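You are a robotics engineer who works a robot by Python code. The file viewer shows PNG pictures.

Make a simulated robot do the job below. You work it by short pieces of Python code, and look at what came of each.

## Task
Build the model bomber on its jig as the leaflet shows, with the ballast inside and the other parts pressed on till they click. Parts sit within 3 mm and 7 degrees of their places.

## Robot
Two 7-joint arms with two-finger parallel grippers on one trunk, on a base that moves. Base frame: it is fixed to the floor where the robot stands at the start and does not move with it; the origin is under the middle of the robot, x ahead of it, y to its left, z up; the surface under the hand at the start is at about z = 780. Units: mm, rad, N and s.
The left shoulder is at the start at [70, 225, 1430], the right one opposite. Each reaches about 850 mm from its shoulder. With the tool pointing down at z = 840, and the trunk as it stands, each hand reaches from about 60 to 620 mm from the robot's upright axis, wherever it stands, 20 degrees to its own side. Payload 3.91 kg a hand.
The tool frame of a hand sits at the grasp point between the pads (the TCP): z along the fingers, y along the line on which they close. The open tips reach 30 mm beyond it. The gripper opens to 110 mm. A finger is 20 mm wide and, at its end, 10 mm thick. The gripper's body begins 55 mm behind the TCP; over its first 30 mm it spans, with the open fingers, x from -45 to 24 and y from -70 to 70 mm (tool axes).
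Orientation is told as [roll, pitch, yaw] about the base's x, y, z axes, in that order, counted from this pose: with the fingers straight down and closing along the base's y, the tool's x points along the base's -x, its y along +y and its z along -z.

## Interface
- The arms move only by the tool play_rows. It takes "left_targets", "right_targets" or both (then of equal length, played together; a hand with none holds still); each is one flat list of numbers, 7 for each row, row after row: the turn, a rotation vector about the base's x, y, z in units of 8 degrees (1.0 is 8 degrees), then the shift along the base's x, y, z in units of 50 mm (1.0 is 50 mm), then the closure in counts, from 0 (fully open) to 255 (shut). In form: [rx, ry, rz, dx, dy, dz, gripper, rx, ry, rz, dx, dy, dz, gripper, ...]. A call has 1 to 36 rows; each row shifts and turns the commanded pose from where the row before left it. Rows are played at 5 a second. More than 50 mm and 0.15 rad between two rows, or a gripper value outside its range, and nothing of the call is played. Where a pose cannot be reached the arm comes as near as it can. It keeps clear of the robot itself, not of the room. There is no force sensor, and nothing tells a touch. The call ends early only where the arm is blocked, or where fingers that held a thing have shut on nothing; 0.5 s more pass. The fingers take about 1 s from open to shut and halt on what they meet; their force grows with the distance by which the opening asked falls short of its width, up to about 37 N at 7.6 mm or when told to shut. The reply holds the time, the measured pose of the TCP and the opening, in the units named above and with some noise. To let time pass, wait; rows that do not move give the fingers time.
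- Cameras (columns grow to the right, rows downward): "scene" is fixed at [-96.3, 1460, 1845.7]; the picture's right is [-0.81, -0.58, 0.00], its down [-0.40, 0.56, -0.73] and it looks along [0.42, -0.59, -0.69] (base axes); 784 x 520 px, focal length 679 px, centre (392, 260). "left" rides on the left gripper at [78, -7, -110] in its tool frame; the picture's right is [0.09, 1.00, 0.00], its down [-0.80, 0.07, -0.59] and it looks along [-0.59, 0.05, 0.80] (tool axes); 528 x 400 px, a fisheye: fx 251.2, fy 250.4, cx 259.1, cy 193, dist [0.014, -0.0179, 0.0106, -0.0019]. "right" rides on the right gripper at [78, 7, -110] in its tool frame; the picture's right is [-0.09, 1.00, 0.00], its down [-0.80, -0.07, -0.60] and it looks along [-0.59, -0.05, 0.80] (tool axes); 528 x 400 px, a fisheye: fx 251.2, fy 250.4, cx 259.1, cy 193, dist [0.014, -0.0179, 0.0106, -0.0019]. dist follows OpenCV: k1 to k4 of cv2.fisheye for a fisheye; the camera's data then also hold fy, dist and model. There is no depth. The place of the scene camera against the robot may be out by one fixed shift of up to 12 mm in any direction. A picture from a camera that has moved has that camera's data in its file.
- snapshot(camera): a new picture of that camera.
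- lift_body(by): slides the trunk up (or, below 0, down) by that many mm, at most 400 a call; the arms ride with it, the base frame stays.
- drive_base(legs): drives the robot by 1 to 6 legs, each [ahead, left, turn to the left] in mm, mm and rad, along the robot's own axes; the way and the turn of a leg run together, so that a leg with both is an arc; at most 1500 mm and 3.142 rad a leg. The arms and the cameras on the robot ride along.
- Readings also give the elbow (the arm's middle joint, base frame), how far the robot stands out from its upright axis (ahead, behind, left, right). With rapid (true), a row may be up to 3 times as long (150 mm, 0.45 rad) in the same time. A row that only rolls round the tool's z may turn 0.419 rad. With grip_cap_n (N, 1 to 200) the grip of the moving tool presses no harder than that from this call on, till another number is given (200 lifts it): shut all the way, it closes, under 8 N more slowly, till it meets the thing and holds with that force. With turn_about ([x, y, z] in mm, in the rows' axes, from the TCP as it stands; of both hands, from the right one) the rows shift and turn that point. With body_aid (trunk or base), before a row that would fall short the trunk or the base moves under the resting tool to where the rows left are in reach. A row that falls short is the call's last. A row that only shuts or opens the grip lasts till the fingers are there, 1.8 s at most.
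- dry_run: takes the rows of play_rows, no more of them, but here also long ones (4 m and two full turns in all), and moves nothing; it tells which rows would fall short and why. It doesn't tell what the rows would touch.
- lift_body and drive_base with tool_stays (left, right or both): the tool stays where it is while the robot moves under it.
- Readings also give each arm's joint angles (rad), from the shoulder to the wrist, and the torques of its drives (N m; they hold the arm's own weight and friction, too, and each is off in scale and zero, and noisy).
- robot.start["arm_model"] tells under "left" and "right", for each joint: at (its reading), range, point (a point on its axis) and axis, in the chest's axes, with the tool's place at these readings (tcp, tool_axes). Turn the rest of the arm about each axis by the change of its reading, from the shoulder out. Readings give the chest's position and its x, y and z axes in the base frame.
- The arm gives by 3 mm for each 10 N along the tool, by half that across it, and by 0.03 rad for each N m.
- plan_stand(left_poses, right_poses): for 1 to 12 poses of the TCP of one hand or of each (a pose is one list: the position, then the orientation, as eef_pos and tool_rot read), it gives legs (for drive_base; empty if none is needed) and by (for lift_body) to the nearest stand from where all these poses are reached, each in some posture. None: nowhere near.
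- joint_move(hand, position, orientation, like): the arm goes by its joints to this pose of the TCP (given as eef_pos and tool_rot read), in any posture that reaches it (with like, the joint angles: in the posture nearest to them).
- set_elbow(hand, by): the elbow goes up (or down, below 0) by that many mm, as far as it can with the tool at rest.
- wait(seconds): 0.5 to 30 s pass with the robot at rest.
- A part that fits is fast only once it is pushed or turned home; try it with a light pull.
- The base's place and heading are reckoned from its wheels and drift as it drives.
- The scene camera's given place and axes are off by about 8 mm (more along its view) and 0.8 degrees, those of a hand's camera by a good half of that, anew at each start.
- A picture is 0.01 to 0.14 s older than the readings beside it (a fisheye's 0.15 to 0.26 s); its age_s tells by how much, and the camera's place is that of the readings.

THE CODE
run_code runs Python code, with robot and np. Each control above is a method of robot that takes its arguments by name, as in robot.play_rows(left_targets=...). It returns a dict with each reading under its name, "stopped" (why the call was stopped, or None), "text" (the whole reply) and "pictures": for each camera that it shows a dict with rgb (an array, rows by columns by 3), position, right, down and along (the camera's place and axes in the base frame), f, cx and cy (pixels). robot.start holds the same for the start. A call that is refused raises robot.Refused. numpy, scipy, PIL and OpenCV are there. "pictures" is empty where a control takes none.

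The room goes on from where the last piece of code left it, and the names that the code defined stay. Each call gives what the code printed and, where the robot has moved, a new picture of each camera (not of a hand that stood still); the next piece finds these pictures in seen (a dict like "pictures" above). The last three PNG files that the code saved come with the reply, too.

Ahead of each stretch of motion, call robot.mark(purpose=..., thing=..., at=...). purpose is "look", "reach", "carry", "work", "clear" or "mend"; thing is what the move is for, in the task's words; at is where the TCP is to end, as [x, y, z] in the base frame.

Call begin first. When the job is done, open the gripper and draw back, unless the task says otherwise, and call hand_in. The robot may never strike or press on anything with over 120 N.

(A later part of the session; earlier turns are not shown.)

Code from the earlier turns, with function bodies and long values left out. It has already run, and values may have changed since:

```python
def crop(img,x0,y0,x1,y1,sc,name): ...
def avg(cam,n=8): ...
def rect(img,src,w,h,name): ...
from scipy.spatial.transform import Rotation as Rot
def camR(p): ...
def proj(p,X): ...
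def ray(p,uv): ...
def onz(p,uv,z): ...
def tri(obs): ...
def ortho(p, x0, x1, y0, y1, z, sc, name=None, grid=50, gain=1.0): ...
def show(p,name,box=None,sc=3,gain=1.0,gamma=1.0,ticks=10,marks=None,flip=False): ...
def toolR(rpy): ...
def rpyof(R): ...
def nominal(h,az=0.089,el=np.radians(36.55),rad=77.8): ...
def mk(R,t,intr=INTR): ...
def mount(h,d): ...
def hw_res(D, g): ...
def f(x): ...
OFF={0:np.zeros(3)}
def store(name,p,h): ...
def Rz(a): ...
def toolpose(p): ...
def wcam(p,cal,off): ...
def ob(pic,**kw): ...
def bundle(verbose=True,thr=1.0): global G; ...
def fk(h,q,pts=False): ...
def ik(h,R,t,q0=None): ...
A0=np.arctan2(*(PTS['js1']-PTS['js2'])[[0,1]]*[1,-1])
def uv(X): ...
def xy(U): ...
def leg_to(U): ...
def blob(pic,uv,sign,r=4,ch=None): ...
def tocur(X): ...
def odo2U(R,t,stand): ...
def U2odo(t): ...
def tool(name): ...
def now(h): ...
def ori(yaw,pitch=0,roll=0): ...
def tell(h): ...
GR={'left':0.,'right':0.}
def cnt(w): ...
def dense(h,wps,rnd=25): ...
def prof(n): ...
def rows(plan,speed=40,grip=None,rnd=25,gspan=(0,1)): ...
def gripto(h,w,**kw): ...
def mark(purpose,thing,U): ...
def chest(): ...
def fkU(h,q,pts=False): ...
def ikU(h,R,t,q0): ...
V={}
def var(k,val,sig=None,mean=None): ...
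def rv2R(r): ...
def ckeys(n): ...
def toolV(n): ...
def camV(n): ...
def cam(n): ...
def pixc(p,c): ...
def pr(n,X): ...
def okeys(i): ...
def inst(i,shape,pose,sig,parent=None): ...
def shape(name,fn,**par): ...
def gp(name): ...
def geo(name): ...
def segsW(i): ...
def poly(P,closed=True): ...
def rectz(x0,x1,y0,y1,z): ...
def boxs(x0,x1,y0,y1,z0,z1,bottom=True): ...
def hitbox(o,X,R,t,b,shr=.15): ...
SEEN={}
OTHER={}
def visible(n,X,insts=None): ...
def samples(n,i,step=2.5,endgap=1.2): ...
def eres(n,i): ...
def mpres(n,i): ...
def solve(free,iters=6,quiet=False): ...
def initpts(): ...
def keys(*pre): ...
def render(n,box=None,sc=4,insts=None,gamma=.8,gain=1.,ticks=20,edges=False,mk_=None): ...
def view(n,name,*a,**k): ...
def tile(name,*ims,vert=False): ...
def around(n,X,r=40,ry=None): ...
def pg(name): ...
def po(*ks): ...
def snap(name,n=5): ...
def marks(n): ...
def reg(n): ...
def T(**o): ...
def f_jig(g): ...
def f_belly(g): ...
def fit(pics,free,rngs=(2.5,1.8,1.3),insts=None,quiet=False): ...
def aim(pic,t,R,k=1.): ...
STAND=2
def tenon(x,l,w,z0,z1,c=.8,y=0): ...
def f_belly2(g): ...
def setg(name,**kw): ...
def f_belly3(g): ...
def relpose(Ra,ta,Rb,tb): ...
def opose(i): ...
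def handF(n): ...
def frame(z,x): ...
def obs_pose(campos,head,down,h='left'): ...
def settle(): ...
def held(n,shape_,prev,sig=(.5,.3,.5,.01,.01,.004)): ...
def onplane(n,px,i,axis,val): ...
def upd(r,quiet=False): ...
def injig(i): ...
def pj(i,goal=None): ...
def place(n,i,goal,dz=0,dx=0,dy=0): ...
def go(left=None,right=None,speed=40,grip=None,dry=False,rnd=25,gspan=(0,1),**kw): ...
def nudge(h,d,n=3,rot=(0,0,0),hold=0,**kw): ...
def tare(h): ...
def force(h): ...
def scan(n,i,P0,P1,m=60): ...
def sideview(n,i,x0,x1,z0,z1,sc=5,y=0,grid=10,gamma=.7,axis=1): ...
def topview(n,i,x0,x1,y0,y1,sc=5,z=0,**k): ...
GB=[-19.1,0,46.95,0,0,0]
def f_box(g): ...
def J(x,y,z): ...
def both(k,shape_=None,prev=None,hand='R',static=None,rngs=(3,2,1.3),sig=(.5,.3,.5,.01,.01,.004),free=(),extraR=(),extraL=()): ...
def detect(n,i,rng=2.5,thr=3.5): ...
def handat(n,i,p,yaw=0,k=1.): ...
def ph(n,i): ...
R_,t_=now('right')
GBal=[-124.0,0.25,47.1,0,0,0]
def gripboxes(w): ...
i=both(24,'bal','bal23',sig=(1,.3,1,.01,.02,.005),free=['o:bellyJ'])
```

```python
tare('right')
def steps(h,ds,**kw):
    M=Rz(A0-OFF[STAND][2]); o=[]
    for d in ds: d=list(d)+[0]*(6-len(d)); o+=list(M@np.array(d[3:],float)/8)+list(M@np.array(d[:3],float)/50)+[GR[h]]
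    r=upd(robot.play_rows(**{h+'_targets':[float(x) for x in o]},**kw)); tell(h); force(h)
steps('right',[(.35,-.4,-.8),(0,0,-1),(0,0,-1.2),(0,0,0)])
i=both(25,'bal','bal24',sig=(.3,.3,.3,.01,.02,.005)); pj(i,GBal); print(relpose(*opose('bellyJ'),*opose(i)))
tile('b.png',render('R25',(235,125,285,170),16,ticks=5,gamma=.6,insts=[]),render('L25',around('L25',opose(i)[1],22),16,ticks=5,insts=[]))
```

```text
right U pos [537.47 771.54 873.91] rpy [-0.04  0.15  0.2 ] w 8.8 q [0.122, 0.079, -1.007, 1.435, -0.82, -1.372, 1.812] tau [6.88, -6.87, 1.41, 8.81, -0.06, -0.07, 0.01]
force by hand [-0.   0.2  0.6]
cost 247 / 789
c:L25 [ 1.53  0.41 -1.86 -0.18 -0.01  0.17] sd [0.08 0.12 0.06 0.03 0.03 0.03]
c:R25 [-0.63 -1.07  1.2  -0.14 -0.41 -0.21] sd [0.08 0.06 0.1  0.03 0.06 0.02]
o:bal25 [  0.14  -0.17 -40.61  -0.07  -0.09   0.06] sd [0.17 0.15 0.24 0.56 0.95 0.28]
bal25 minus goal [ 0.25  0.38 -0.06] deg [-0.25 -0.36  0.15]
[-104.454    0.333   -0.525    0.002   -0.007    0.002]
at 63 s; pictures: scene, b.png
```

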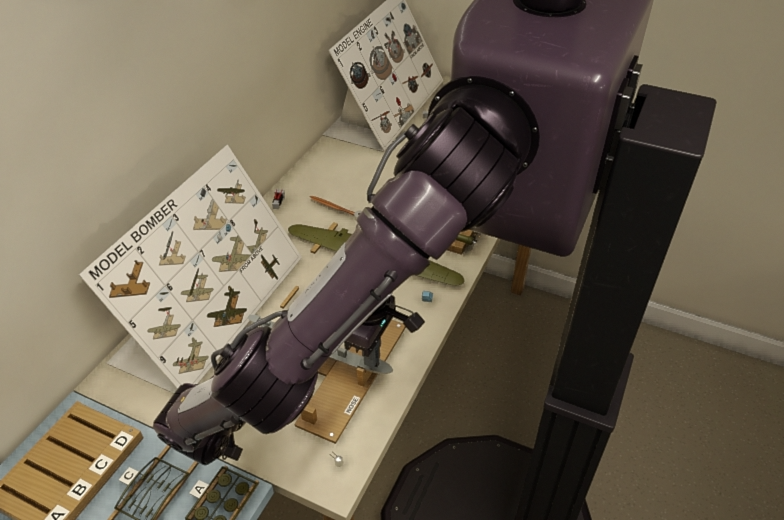

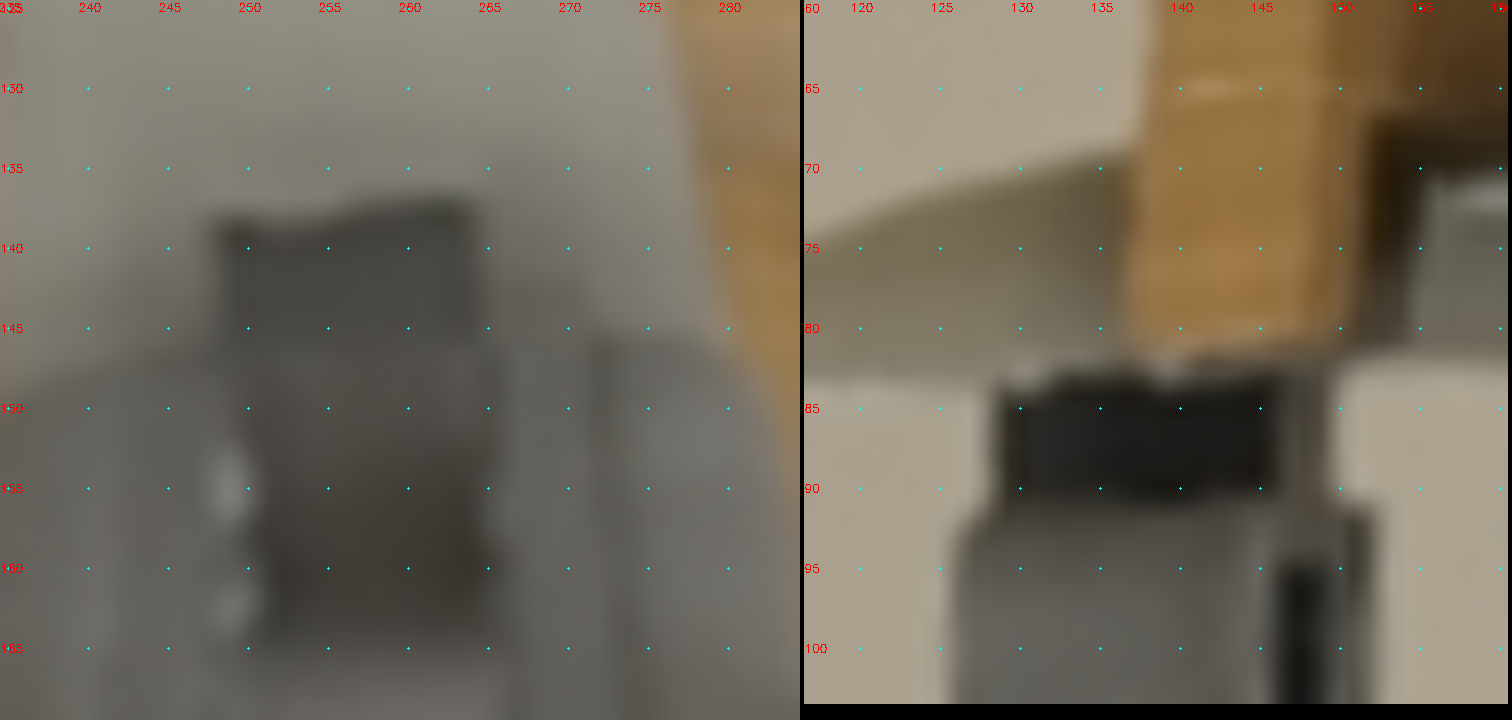

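```python
steps('right',[(-.1,-.3,-.8),(0,0,-1),(0,0,-1.2),(0,0,0)])
inst('bellyT','belly',V['o:bellyJ'],[.6,.6,2,.03,.05,.02],'jig')
i=both(26,'bal','bal25',sig=(.3,.3,.3,.01,.02,.005),static=['jig','bellyT'],free=['o:bellyT']); pj(i,GBal); pj('bellyT',GB)
tile('b.png',render('R26',(235,125,285,170),16,ticks=5,gamma=.6,insts=[]),render('L26',around('L26',opose(i)[1],22),16,ticks=5,insts=[]))
```

```text
right U pos [536.39 770.44 871.09] rpy [-0.13  0.24  0.22] w 8.8 q [0.131, 0.08, -1.021, 1.421, -0.806, -1.358, 1.812] tau [7.3, -6.99, 1.78, 8.58, -0.03, 0.05, -0.02]
force by hand [ 0.9  0.9 -0.5]
cost 276 / 879
c:L26 [ 1.55  0.49 -1.92 -0.2   0.01  0.17] sd [0.08 0.12 0.06 0.03 0.03 0.03]
c:R26 [ 0.24 -0.11  1.67  0.01 -0.49 -0.21] sd [0.11 0.12 0.11 0.04 0.08 0.03]
o:bal26 [  0.15  -0.21 -40.41  -0.08  -0.07   0.06] sd [0.17 0.15 0.23 0.56 0.72 0.28]
bal26 minus goal [ 0.04  0.24 -2.21] deg [-0.2  -0.32  0.17]
bellyT minus goal [-0.06  0.09 -0.04] deg [ 2.57 -0.03 -0.06]
at 64 s; pictures: scene, right, b.png
```

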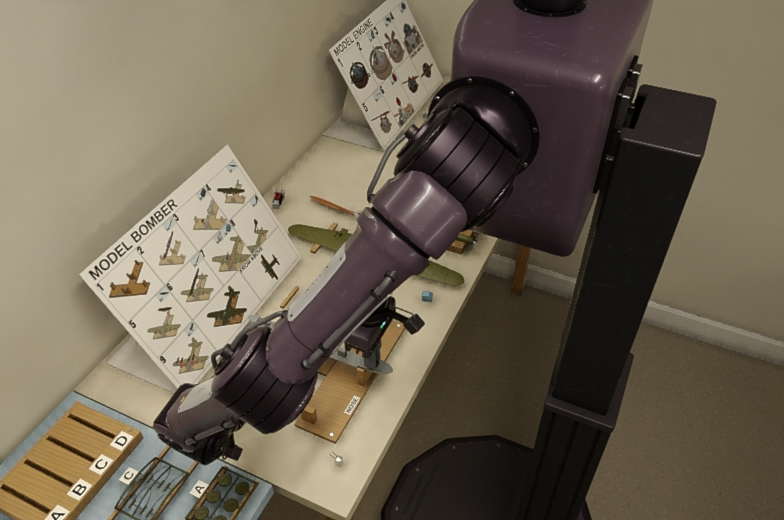

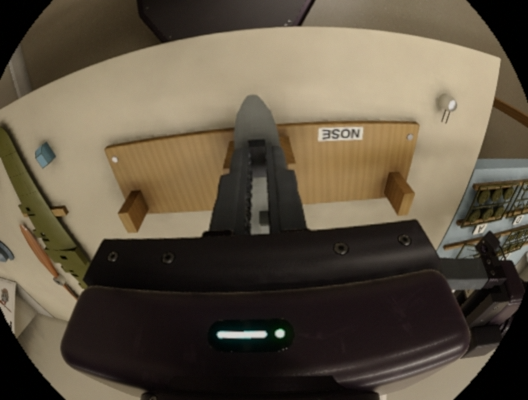

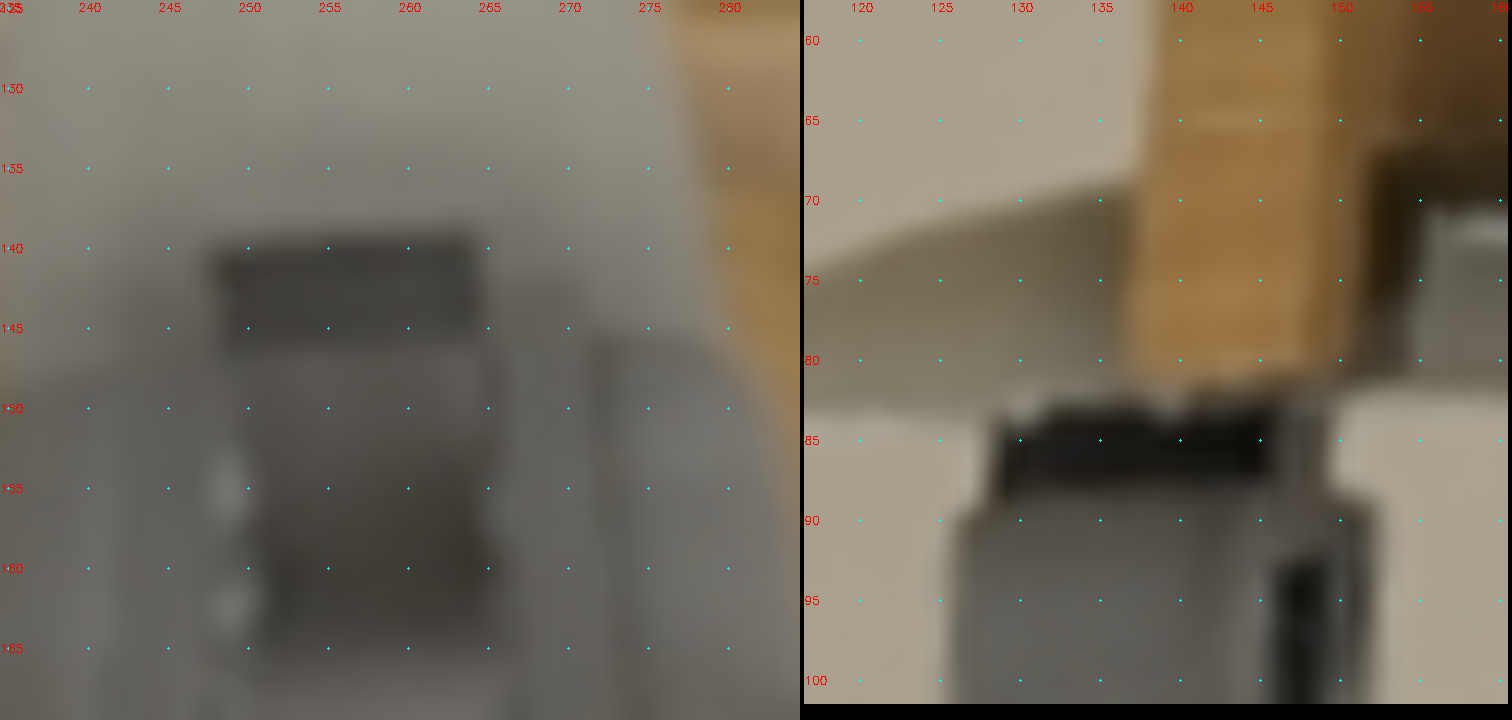

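```python
steps('right',[(0,0,-1.5),(0,0,-1.8),(0,0,-1.2),(0,0,0)])
mark('clear','ballast',J(-124,0,105))
gripto('right',22)
snap('L27');snap('R27')
tile('b.png',render('R27',(225,115,295,185),10,ticks=0,gamma=.6,insts=[]),render('L27',around('L26',opose(i)[1],22),16,ticks=0,insts=[]))
for k in ('whc','wh1','wh2','wh3','wh4'): print(k,V['p:'+k])
WF=(Rz(np.pi/2+np.arctan2(*(V['p:wh4']-V['p:wh1'])[[1,0]])),V['p:whc'].copy())
tile('a.png',topview('R2',WF,-70,60,-220,110,3.2,z=-6.5,grid=20),topview('R1',WF,-70,60,-220,110,3.2,z=-6.5,grid=20),topview('R2',WF,-70,60,-220,110,3.2,z=0,grid=20))
tile('c.png',render('R3',(400,70,528,245),5,ticks=10,insts=[]),render('R10',(0,110,95,280),5,ticks=10,insts=[]),render('R19',(0,40,80,270),4,ticks=10,insts=[]))
```

```text
right U pos [536.14 770.   869.04] rpy [0.07 0.04 0.04] w 8.8 q [0.138, 0.08, -1.03, 1.414, -0.798, -1.351, 1.81] tau [6.44, -5.9, 1.25, 6.19, 0.07, 0.36, -0.07]
force by hand [ 1.6  2.9 -9. ]
right U pos [536.2  770.08 866.21] rpy [-0.1   0.15  0.09] w 22.0 q [0.14, 0.084, -1.035, 1.412, -0.792, -1.344, 1.81] tau [7.33, -5.31, 1.5, 8.31, 0.01, -0.01, 0.0]
whc [692.884 451.24  796.383]
wh1 [599.819 435.003 789.941]
wh2 [649.668 428.902 789.788]
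wh3 [737.38  430.254 789.513]
wh4 [786.573 437.716 790.335]
at 66 s; pictures: scene, right, b.png, a.png, c.png
```

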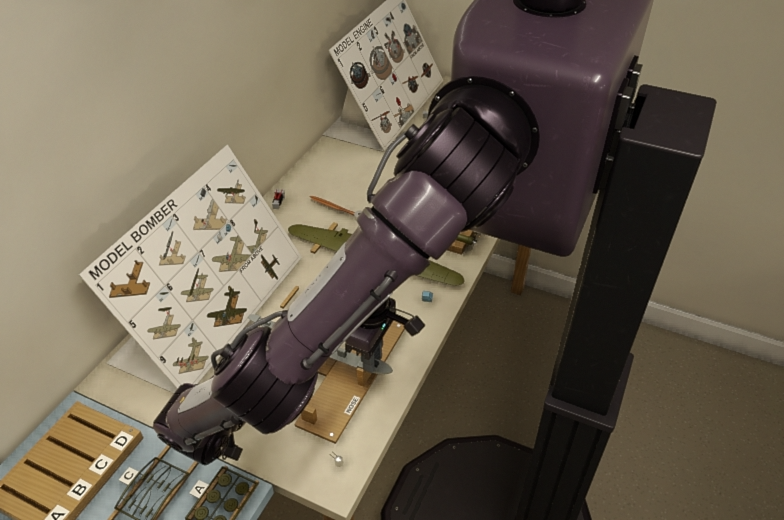

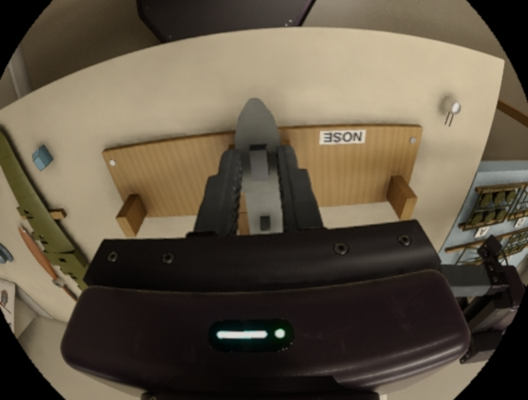

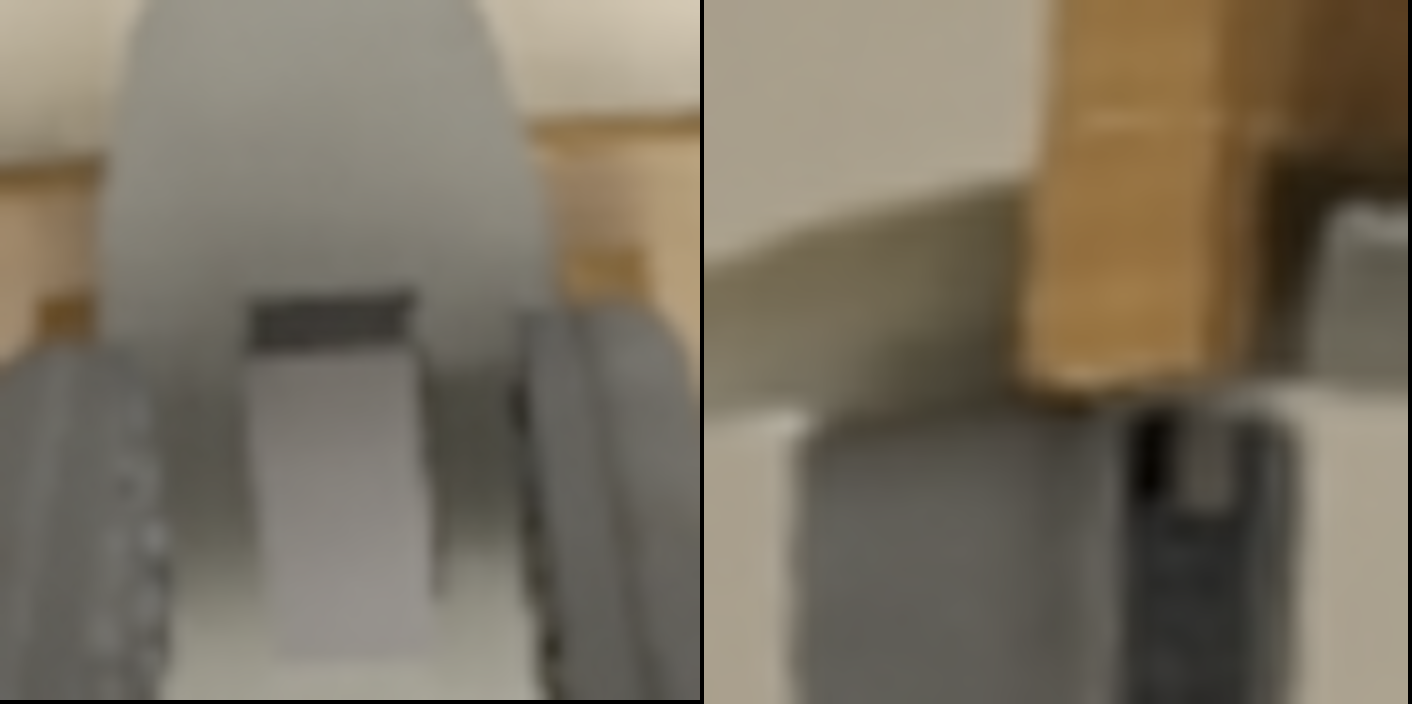

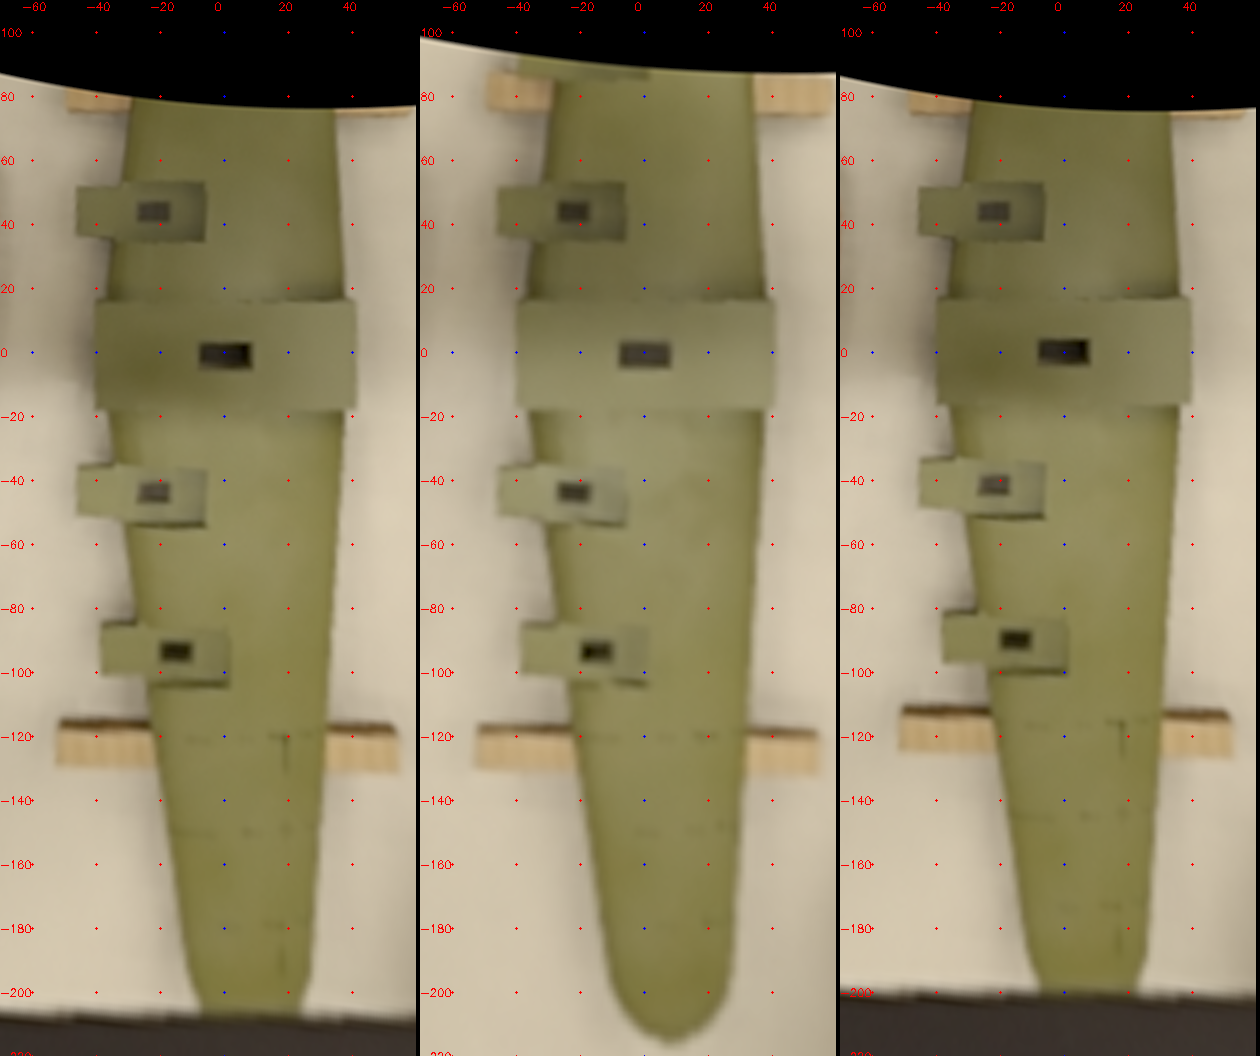

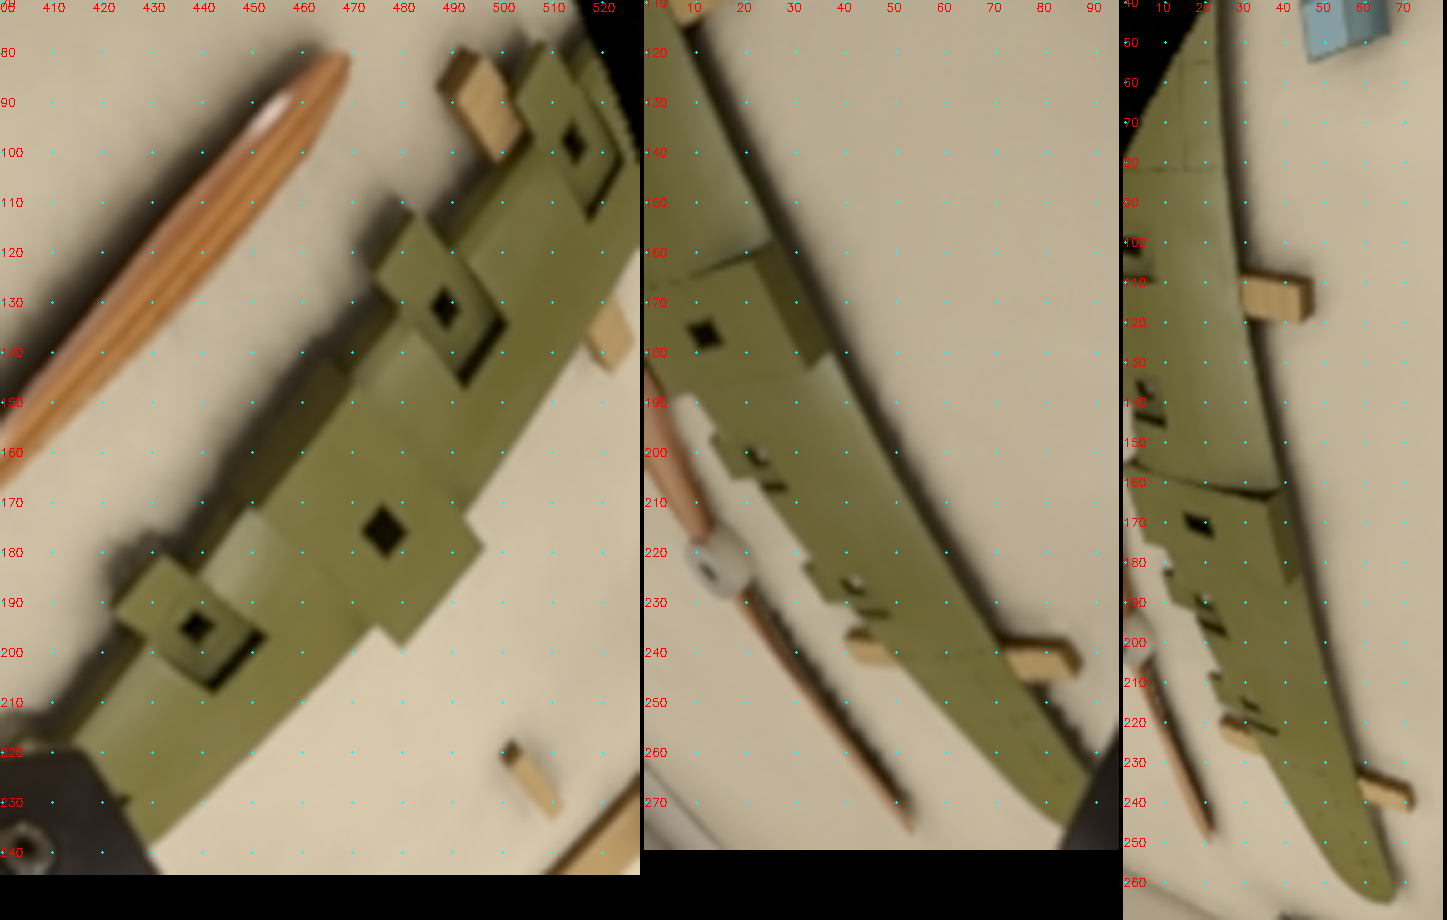

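```python
def f_wing(g):
    s=rectz(-g.L,g.L,-g.W,g.W,0)+rectz(g.hx-g.hl,g.hx+g.hl,-g.hw,g.hw,0)+[((x,-g.W,-g.H),(x,g.W,-g.H)) for x in(-g.L,g.L)]+[((g.L,y,-g.H),(g.L,y,0)) for y in(-g.W,g.W)]
    b=[(-g.L,g.L,-g.W,g.W,-g.H,0)]
    for sg in (-1,1):
        for ex,ey in ((g.e1x,g.e1y),(g.e2x,g.e2y)):
            y=sg*ey; s+=rectz(ex-g.el,ex+g.el,y-g.ew,y+g.ew,g.ez)
            s+=poly([(ex-13,y-g.pw,g.ez),(ex-g.pl,y-g.pw,g.ez),(ex-g.pl,y+g.pw,g.ez),(ex-13,y+g.pw,g.ez)],False)
            b.append((ex-g.pl,ex+10,y-g.pw,y+g.pw,-g.H+1,g.ez))
        le=lambda y:g.le0+g.le1*y/100; te=lambda y:g.te0+g.te1*y/100
        s+=[((le(a),sg*a,g.lz),(le(c),sg*c,g.lz)) for a,c in((20,33),(56,82),(106,180))]+[((te(20),sg*20,g.tz),(te(180),sg*180,g.tz))]
        for a,c in ((16,60),(59,100),(99,140),(139,180),(179,205)): b.append((le(c)+1,te(c)-1,min(sg*a,sg*c),max(sg*a,sg*c),-g.H+.5,-7))
    return s,b
shape('wing',f_wing,L=(39.6,1),W=(16.8,1),H=(11,.7),hx=(0,.3),hl=(8.2,.5),hw=(4.2,.5),e1x=-21.7,e1y=43.9,e2x=-15,e2y=93.4,el=(5.2,1),ew=(3.3,1),ez=(-6.5,1),pl=24,pw=(8,1),le0=-38.5,le1=14,te0=38.5,te1=-6,lz=(-8.5,1),tz=(-10,1))
inst('wing0','wing',[*WF[1],0,0,np.arctan2(WF[0][1,0],WF[0][0,0])],[3,3,3,.02,.03,.03])
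ps=['R1','R2','R3','L1','L2','S0','R7','R9','R10','R19']
for n in ps: SEEN[n].append('wing0')
fit(ps,['o:wing0','g:wing']+['c:'+n for n in ps],(2,1.5,1.2),insts=['wing0']); pg('wing'); po('o:wing0')
tile('a.png',render('R2',(215,0,345,240),4,ticks=0),render('R3',(400,70,528,245),5,ticks=0),topview('L7','belly7',-125,-85,-20,20,8,grid=5))
R_,t_=now('right'); Pw=opose('wing0')[1]
for y0 in (0,179):
    w=[(t_+[0,0,30],None),((600,620,890),ori(y0/2)),(Pw+[0,0,60],ori(y0)),(Pw+[0,0,28],None),(Pw+[-20,20,100],None),((601,600,897),ori(y0-90)),((601,770,890),None),((601,770,855),None)]
    o=rows({'right':w},140,rnd=0)['right']; X=dense('right',w,0); sel=np.linspace(0,len(X)-1,37).astype(int); r=Rot.from_quat(X[sel,3:]); M=Rz(A0)
    o=np.hstack([(r[1:]*r[:-1].inv()).as_rotvec()@M.T/np.radians(8),np.diff(X[sel,:3],axis=0)@M.T/50,np.full((36,1),50)])
    print(y0,robot.dry_run(right_targets=o.ravel().tolist())['text'])
```

```text
cost 1405 / 5106
wing {'L': (40.0, 0.07), 'W': (16.44, 0.07), 'H': (10.48, 0.18), 'hx': (-0.07, 0.15), 'hl': (7.95, 0.16), 'hw': (4.02, 0.1), 'e1x': (-22.12, 0.16), 'e1y': (43.79, 0.08), 'e2x': (-14.98, 0.18), 'e2y': (93.61, 0.12), 'el': (5.04, 0.13), 'ew': (3.04, 0.09), 'ez': (-6.85, 0.13), 'pl': (24.13, 0.16), 'pw': (8.21, 0.08), 'le0': (-39.92, 0.15), 'le1': (14.89, 0.14), 'te0': (39.96, 0.14), 'te1': (-6.02, 0.13), 'lz': (-6.71, 0.13), 'tz': (-9.72, 0.14)}
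o:wing0 [692.98 451.34 796.57   0.16  -0.33  90.81] sd [0.06 0.09 0.11 0.04 0.12 0.03]
0 every row is in reach
179 every row is in reach
at 66 s; pictures: scene, a.png
```

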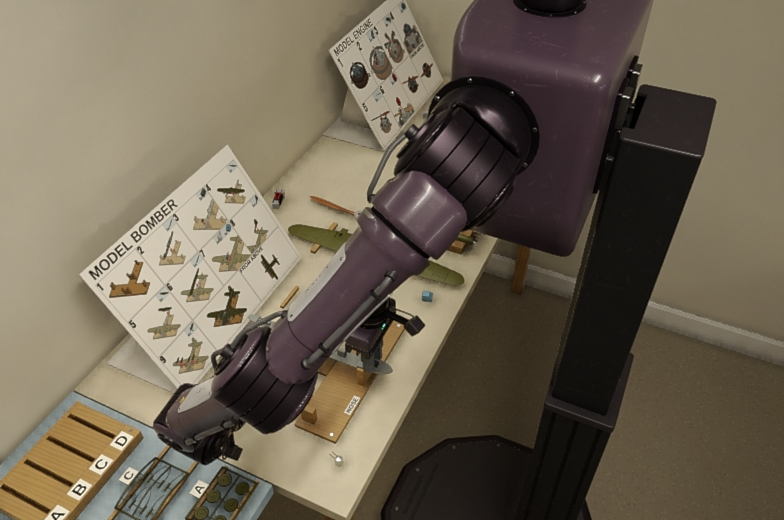

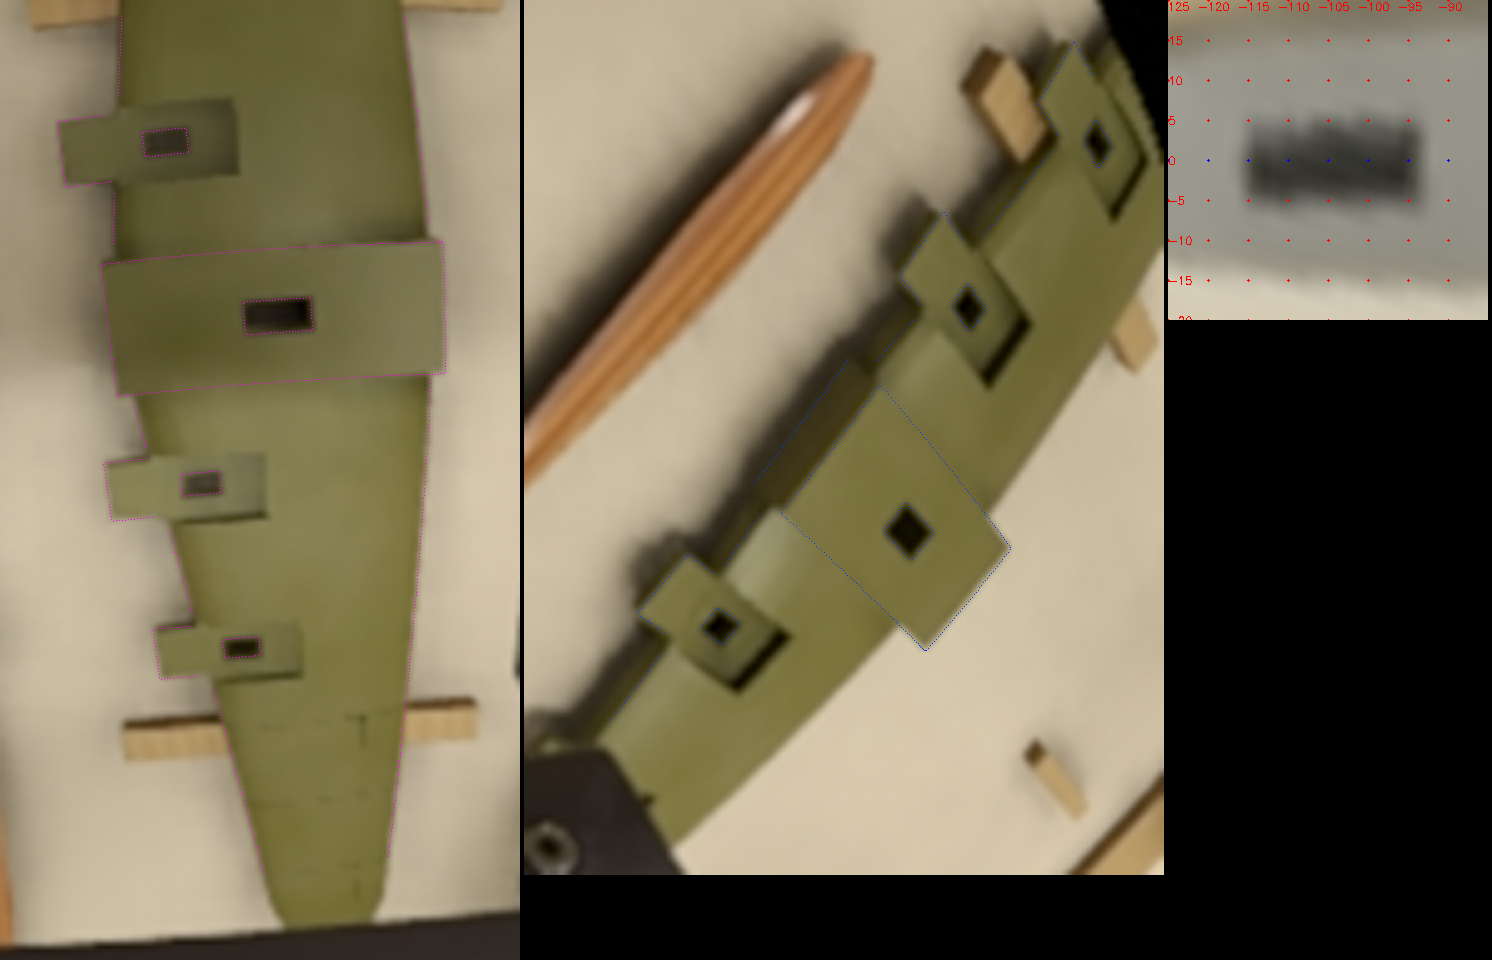

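```python
R,t=opose('bellyJ'); print((camV('R19')[1]-t)@R)
SEEN['R27']=['jig','bellyJ'];SEEN['L27']=['jig'];OTHER['L27']=['R27'];OTHER['R27']=['L27']; fit(['R27','L27'],['c:R27','c:L27'],(4,2,1.3))
tile('a.png',topview('R19','bellyJ',-125,-85,-15,15,16,grid=5,gamma=.5),sideview('L27','bellyJ',-125,-75,-10,20,16,grid=5,gamma=.5))
print(onplane('R27',(258,150),'bellyJ',0,-115.8))
```

```text
[-144.29   -50.008  159.563]
cost 220 / 688
[-115.8      0.438    7.95 ]
at 66 s; pictures: a.png
```

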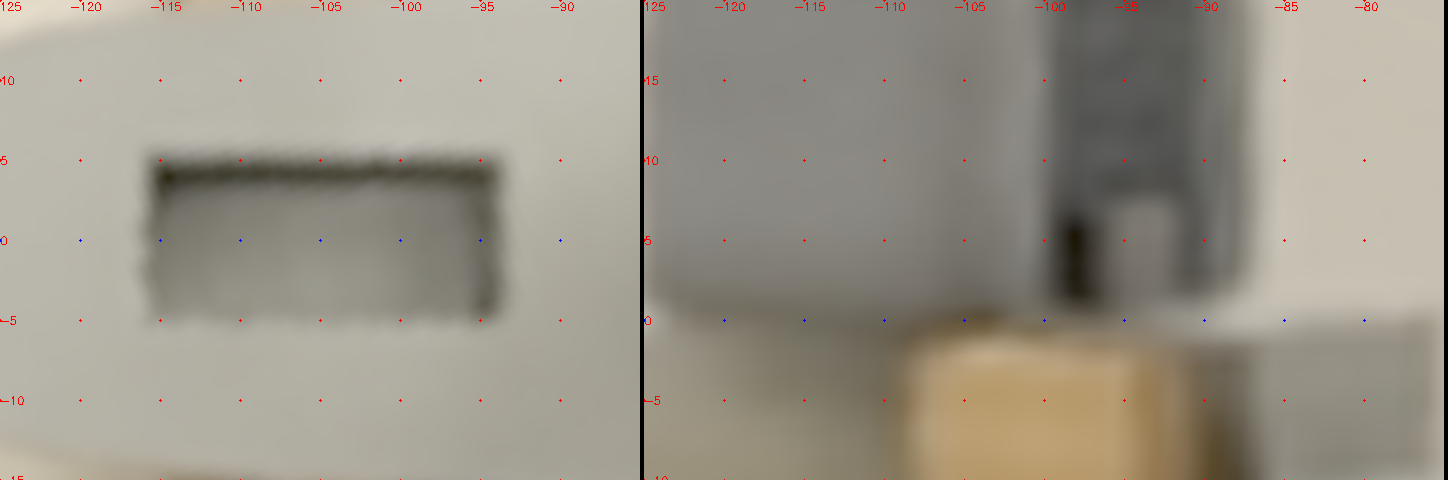

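```python
V['o:bellyJ']=np.array([-19.2,0.1,47.05,0,0,0]); inst('balJ','bal',[-104.8,0,-4.7,0,0,0],[.3,.3,.5,.01,.01,.01],'bellyJ'); STATIC=['jig','bellyJ']
mark('reach','wing',Pw+[0,0,27])
go(right=[(t_+[0,0,28],None),((620,600,890),None),(Pw+[0,0,70],ori(.8)),(Pw+[0,0,44],None)],grip={'right':98},gspan=(.2,1),rnd=18); settle()
snap('R28'); SEEN['R28']=['wing0','jig']; fit(['R28'],['c:R28'],(4,2.5,1.3))
fit(ps+['R28'],['o:wing0','g:wing']+['c:'+n for n in ps+['R28']],(1.5,1.2),insts=['wing0']); pg('wing'); po('o:wing0','c:R28'); ph('R28','wing0')
view('R28','a.png',(130,0,400,245),4,ticks=0)
```

```text
right U pos [694.15 449.67 841.17] rpy [-0.04 -0.27  0.66] w 97.2 q [0.155, 0.469, -0.389, 1.285, -1.031, -0.991, 1.304] tau [10.56, 3.98, 3.84, 6.87, -0.04, -0.01, -0.03]
cost 122 / 346
cost 1509 / 5456
wing {'L': (39.97, 0.05), 'W': (16.46, 0.05), 'H': (10.54, 0.18), 'hx': (-0.03, 0.11), 'hl': (8.05, 0.1), 'hw': (4.08, 0.07), 'e1x': (-22.1, 0.1), 'e1y': (43.99, 0.06), 'e2x': (-15.09, 0.12), 'e2y': (93.7, 0.09), 'el': (5.1, 0.08), 'ew': (3.06, 0.05), 'ez': (-6.95, 0.12), 'pl': (24.18, 0.1), 'pw': (8.12, 0.06), 'le0': (-39.4, 0.11), 'le1': (14.46, 0.12), 'te0': (39.93, 0.11), 'te1': (-6.0, 0.12), 'lz': (-6.82, 0.13), 'tz': (-9.8, 0.12)}
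o:wing0 [693.01 451.4  796.56   0.15  -0.26  90.84] sd [0.06 0.08 0.1  0.04 0.11 0.03]
c:R28 [-1.69  1.49  1.45  0.11  0.05 -0.11] sd [0.11 0.09 0.14 0.04 0.06 0.02]
hand in wing0 [ 0.23  0.95 45.65] [ -0.19  -0.36 -90.28]
at 69 s; pictures: scene, right, a.png
```

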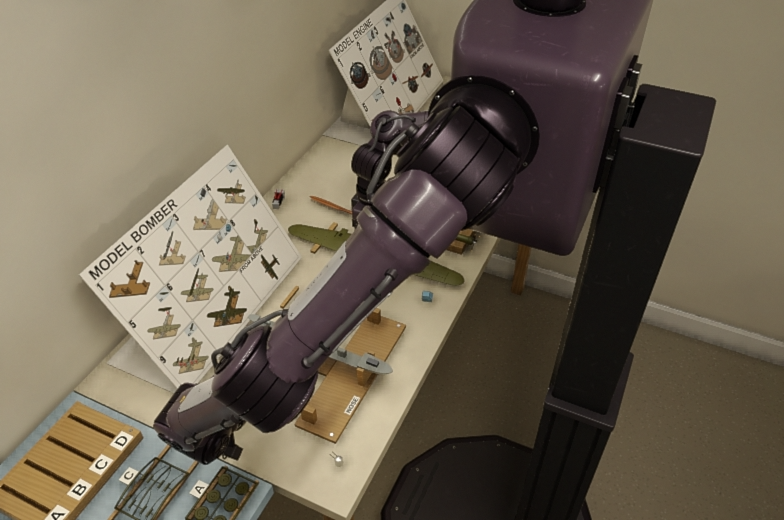

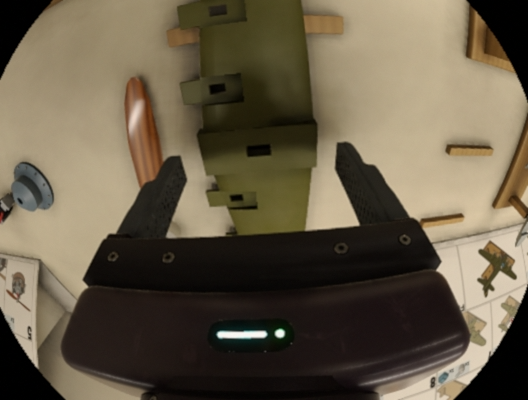

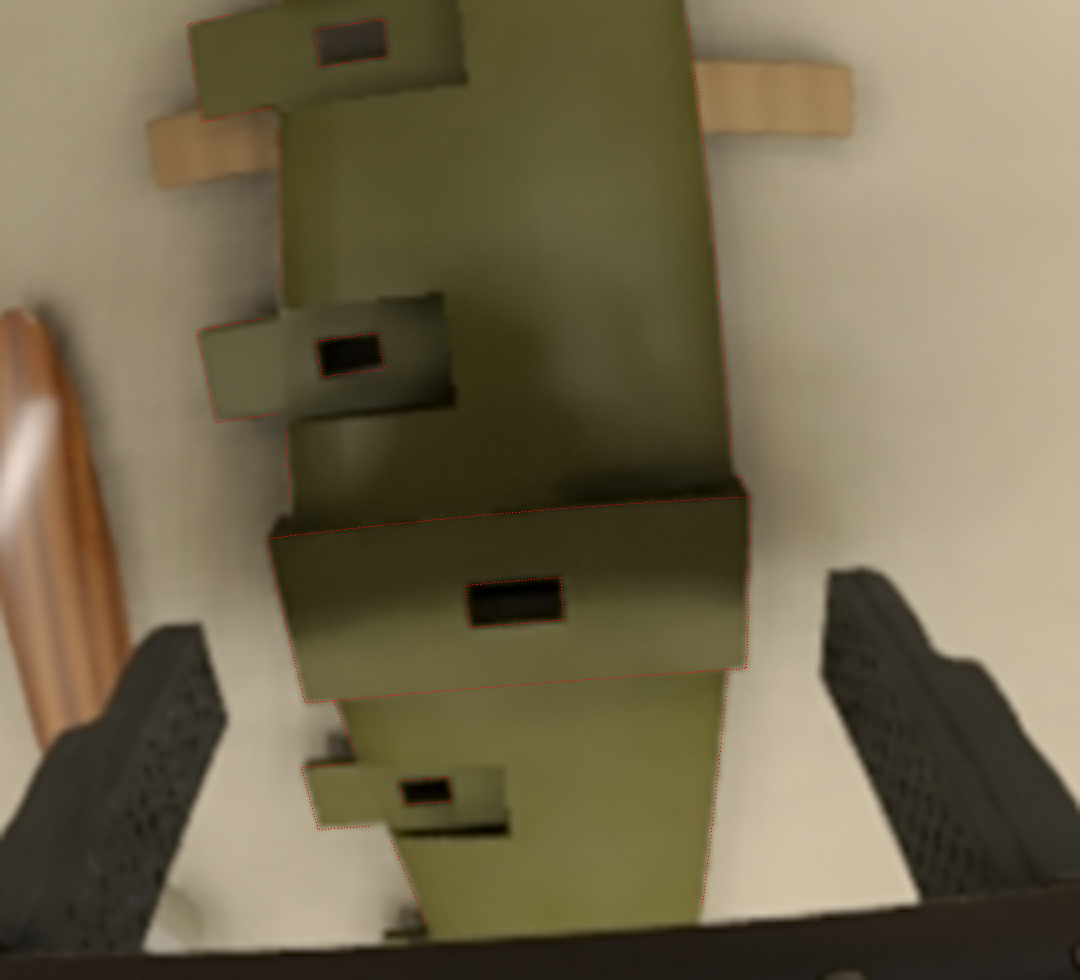

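```python
go(right=[handat('R28','wing0',(0,0,27.6),-90)],speed=6); settle()
snap('R29'); SEEN['R29']=['wing0','jig']; V['c:R29']=V['c:R28'].copy(); fit(['R29'],['c:R29'],(4,2.5,1.3)); v=ph('R29','wing0')
if 26<v[2]<28.2 and abs(v[0])<1.5:
    gripto('right',0,grip_cap_n=200)
    mark('carry','wing onto the belly',J(-59.4,0,80))
    nudge('right',(0,0,25),3); settle()
    snap('R30'); inst('wing30','wing',relpose(*handF('R29'),*opose('wing0')),[2,2,2,.05,.05,.03],'t:R30'); SEEN['R30']=['wing30']; fit(['R30'],['o:wing30'],(3,2,1.3)); po('o:wing30')
    view('R30','a.png',(130,0,400,245),3,ticks=0)
```

```text
right U pos [694.73 450.77 823.06] rpy [-0.16 -0.1   1.18] w 97.2 q [0.175, 0.464, -0.44, 1.215, -0.944, -0.953, 1.236] tau [11.05, 3.5, 3.9, 6.4, 0.04, -0.01, 0.0]
cost 70 / 293
hand in wing0 [ 0.14 -0.12 27.03] [ -0.2   -0.24 -89.78]
right U pos [694.82 449.71 822.14] rpy [0.24 0.4  1.19] w 79.2 q [0.18, 0.459, -0.433, 1.203, -0.955, -0.949, 1.234] tau [10.14, 3.84, 3.8, 6.68, 0.09, -0.08, -0.06]
right U pos [694.07 451.   847.8 ] rpy [0.13 0.36 1.12] w 79.2 q [0.161, 0.461, -0.37, 1.286, -1.073, -1.007, 1.316] tau [11.66, 3.39, 4.15, 6.8, -0.19, -0.08, 0.03]
cost 61 / 210
o:wing30 [ -1.15  -0.01 -26.82   0.01   0.15  89.81] sd [0.05 0.06 0.1  0.11 0.2  0.04]
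at 74 s; pictures: scene, right, a.png
```

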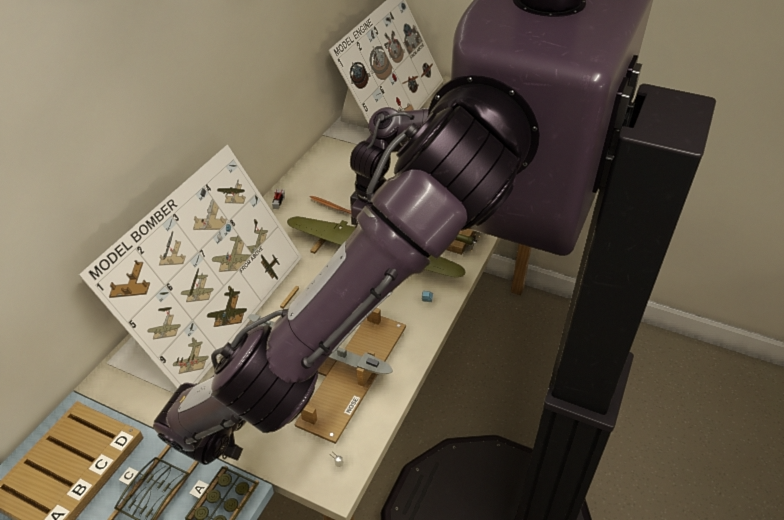

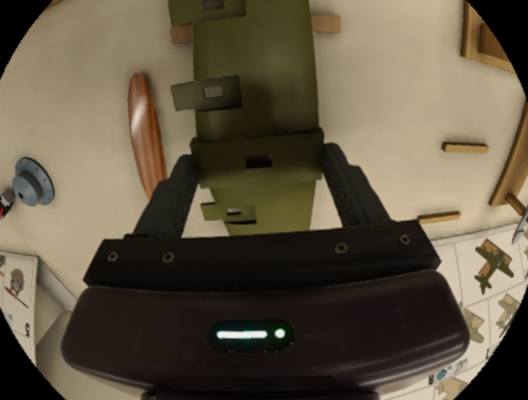

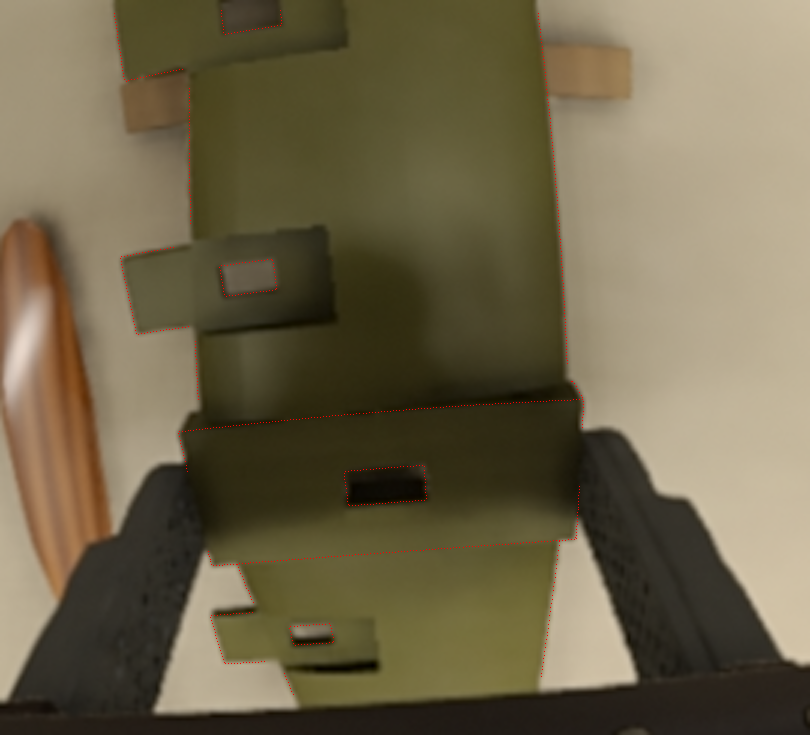

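```python
GW=[-59.4,0.1,46.8,0,0,0]; V['c:R30']=V['c:R29'].copy()*.5
w=[((640,470,892),None),((602,590,892),ori(-90)),place('R30','wing30',GW,29),place('R30','wing30',GW,22)]; print(w[-1][0])
go(right=w,speed=32,rnd=15); settle()
i=both(31,'wing','wing30',sig=(1,1,1,.02,.02,.01)); pj(i,GW)
view('R31','a.png',(100,0,430,245),4,ticks=0);view('L31','b.png',(0,0,430,190),3.6,ticks=0)
```

```text
[602.197 768.118 882.835]
right U pos [601.56 769.21 882.86] rpy [  0.18  -0.35 -89.87] w 79.2 q [0.049, -0.016, -0.855, 1.407, -0.166, -1.452, 2.588] tau [7.44, -6.63, 0.67, 9.33, -0.03, 0.08, 0.08]
cost 397 / 1033
c:L31 [ 1.5   0.14 -2.03 -0.14 -0.05  0.15] sd [0.08 0.12 0.06 0.03 0.03 0.03]
c:R31 [ 2.39 -0.89  0.8  -0.22  0.52  0.06] sd [0.1  0.09 0.09 0.08 0.05 0.03]
o:wing31 [ -1.19   0.04 -26.65  -0.05   0.3   89.81] sd [0.05 0.05 0.08 0.08 0.1  0.04]
wing31 minus goal [ 2.4  -0.44 22.69] deg [-0.6   0.64  0.1 ]
at 79 s; pictures: scene, right, a.png, b.png
```

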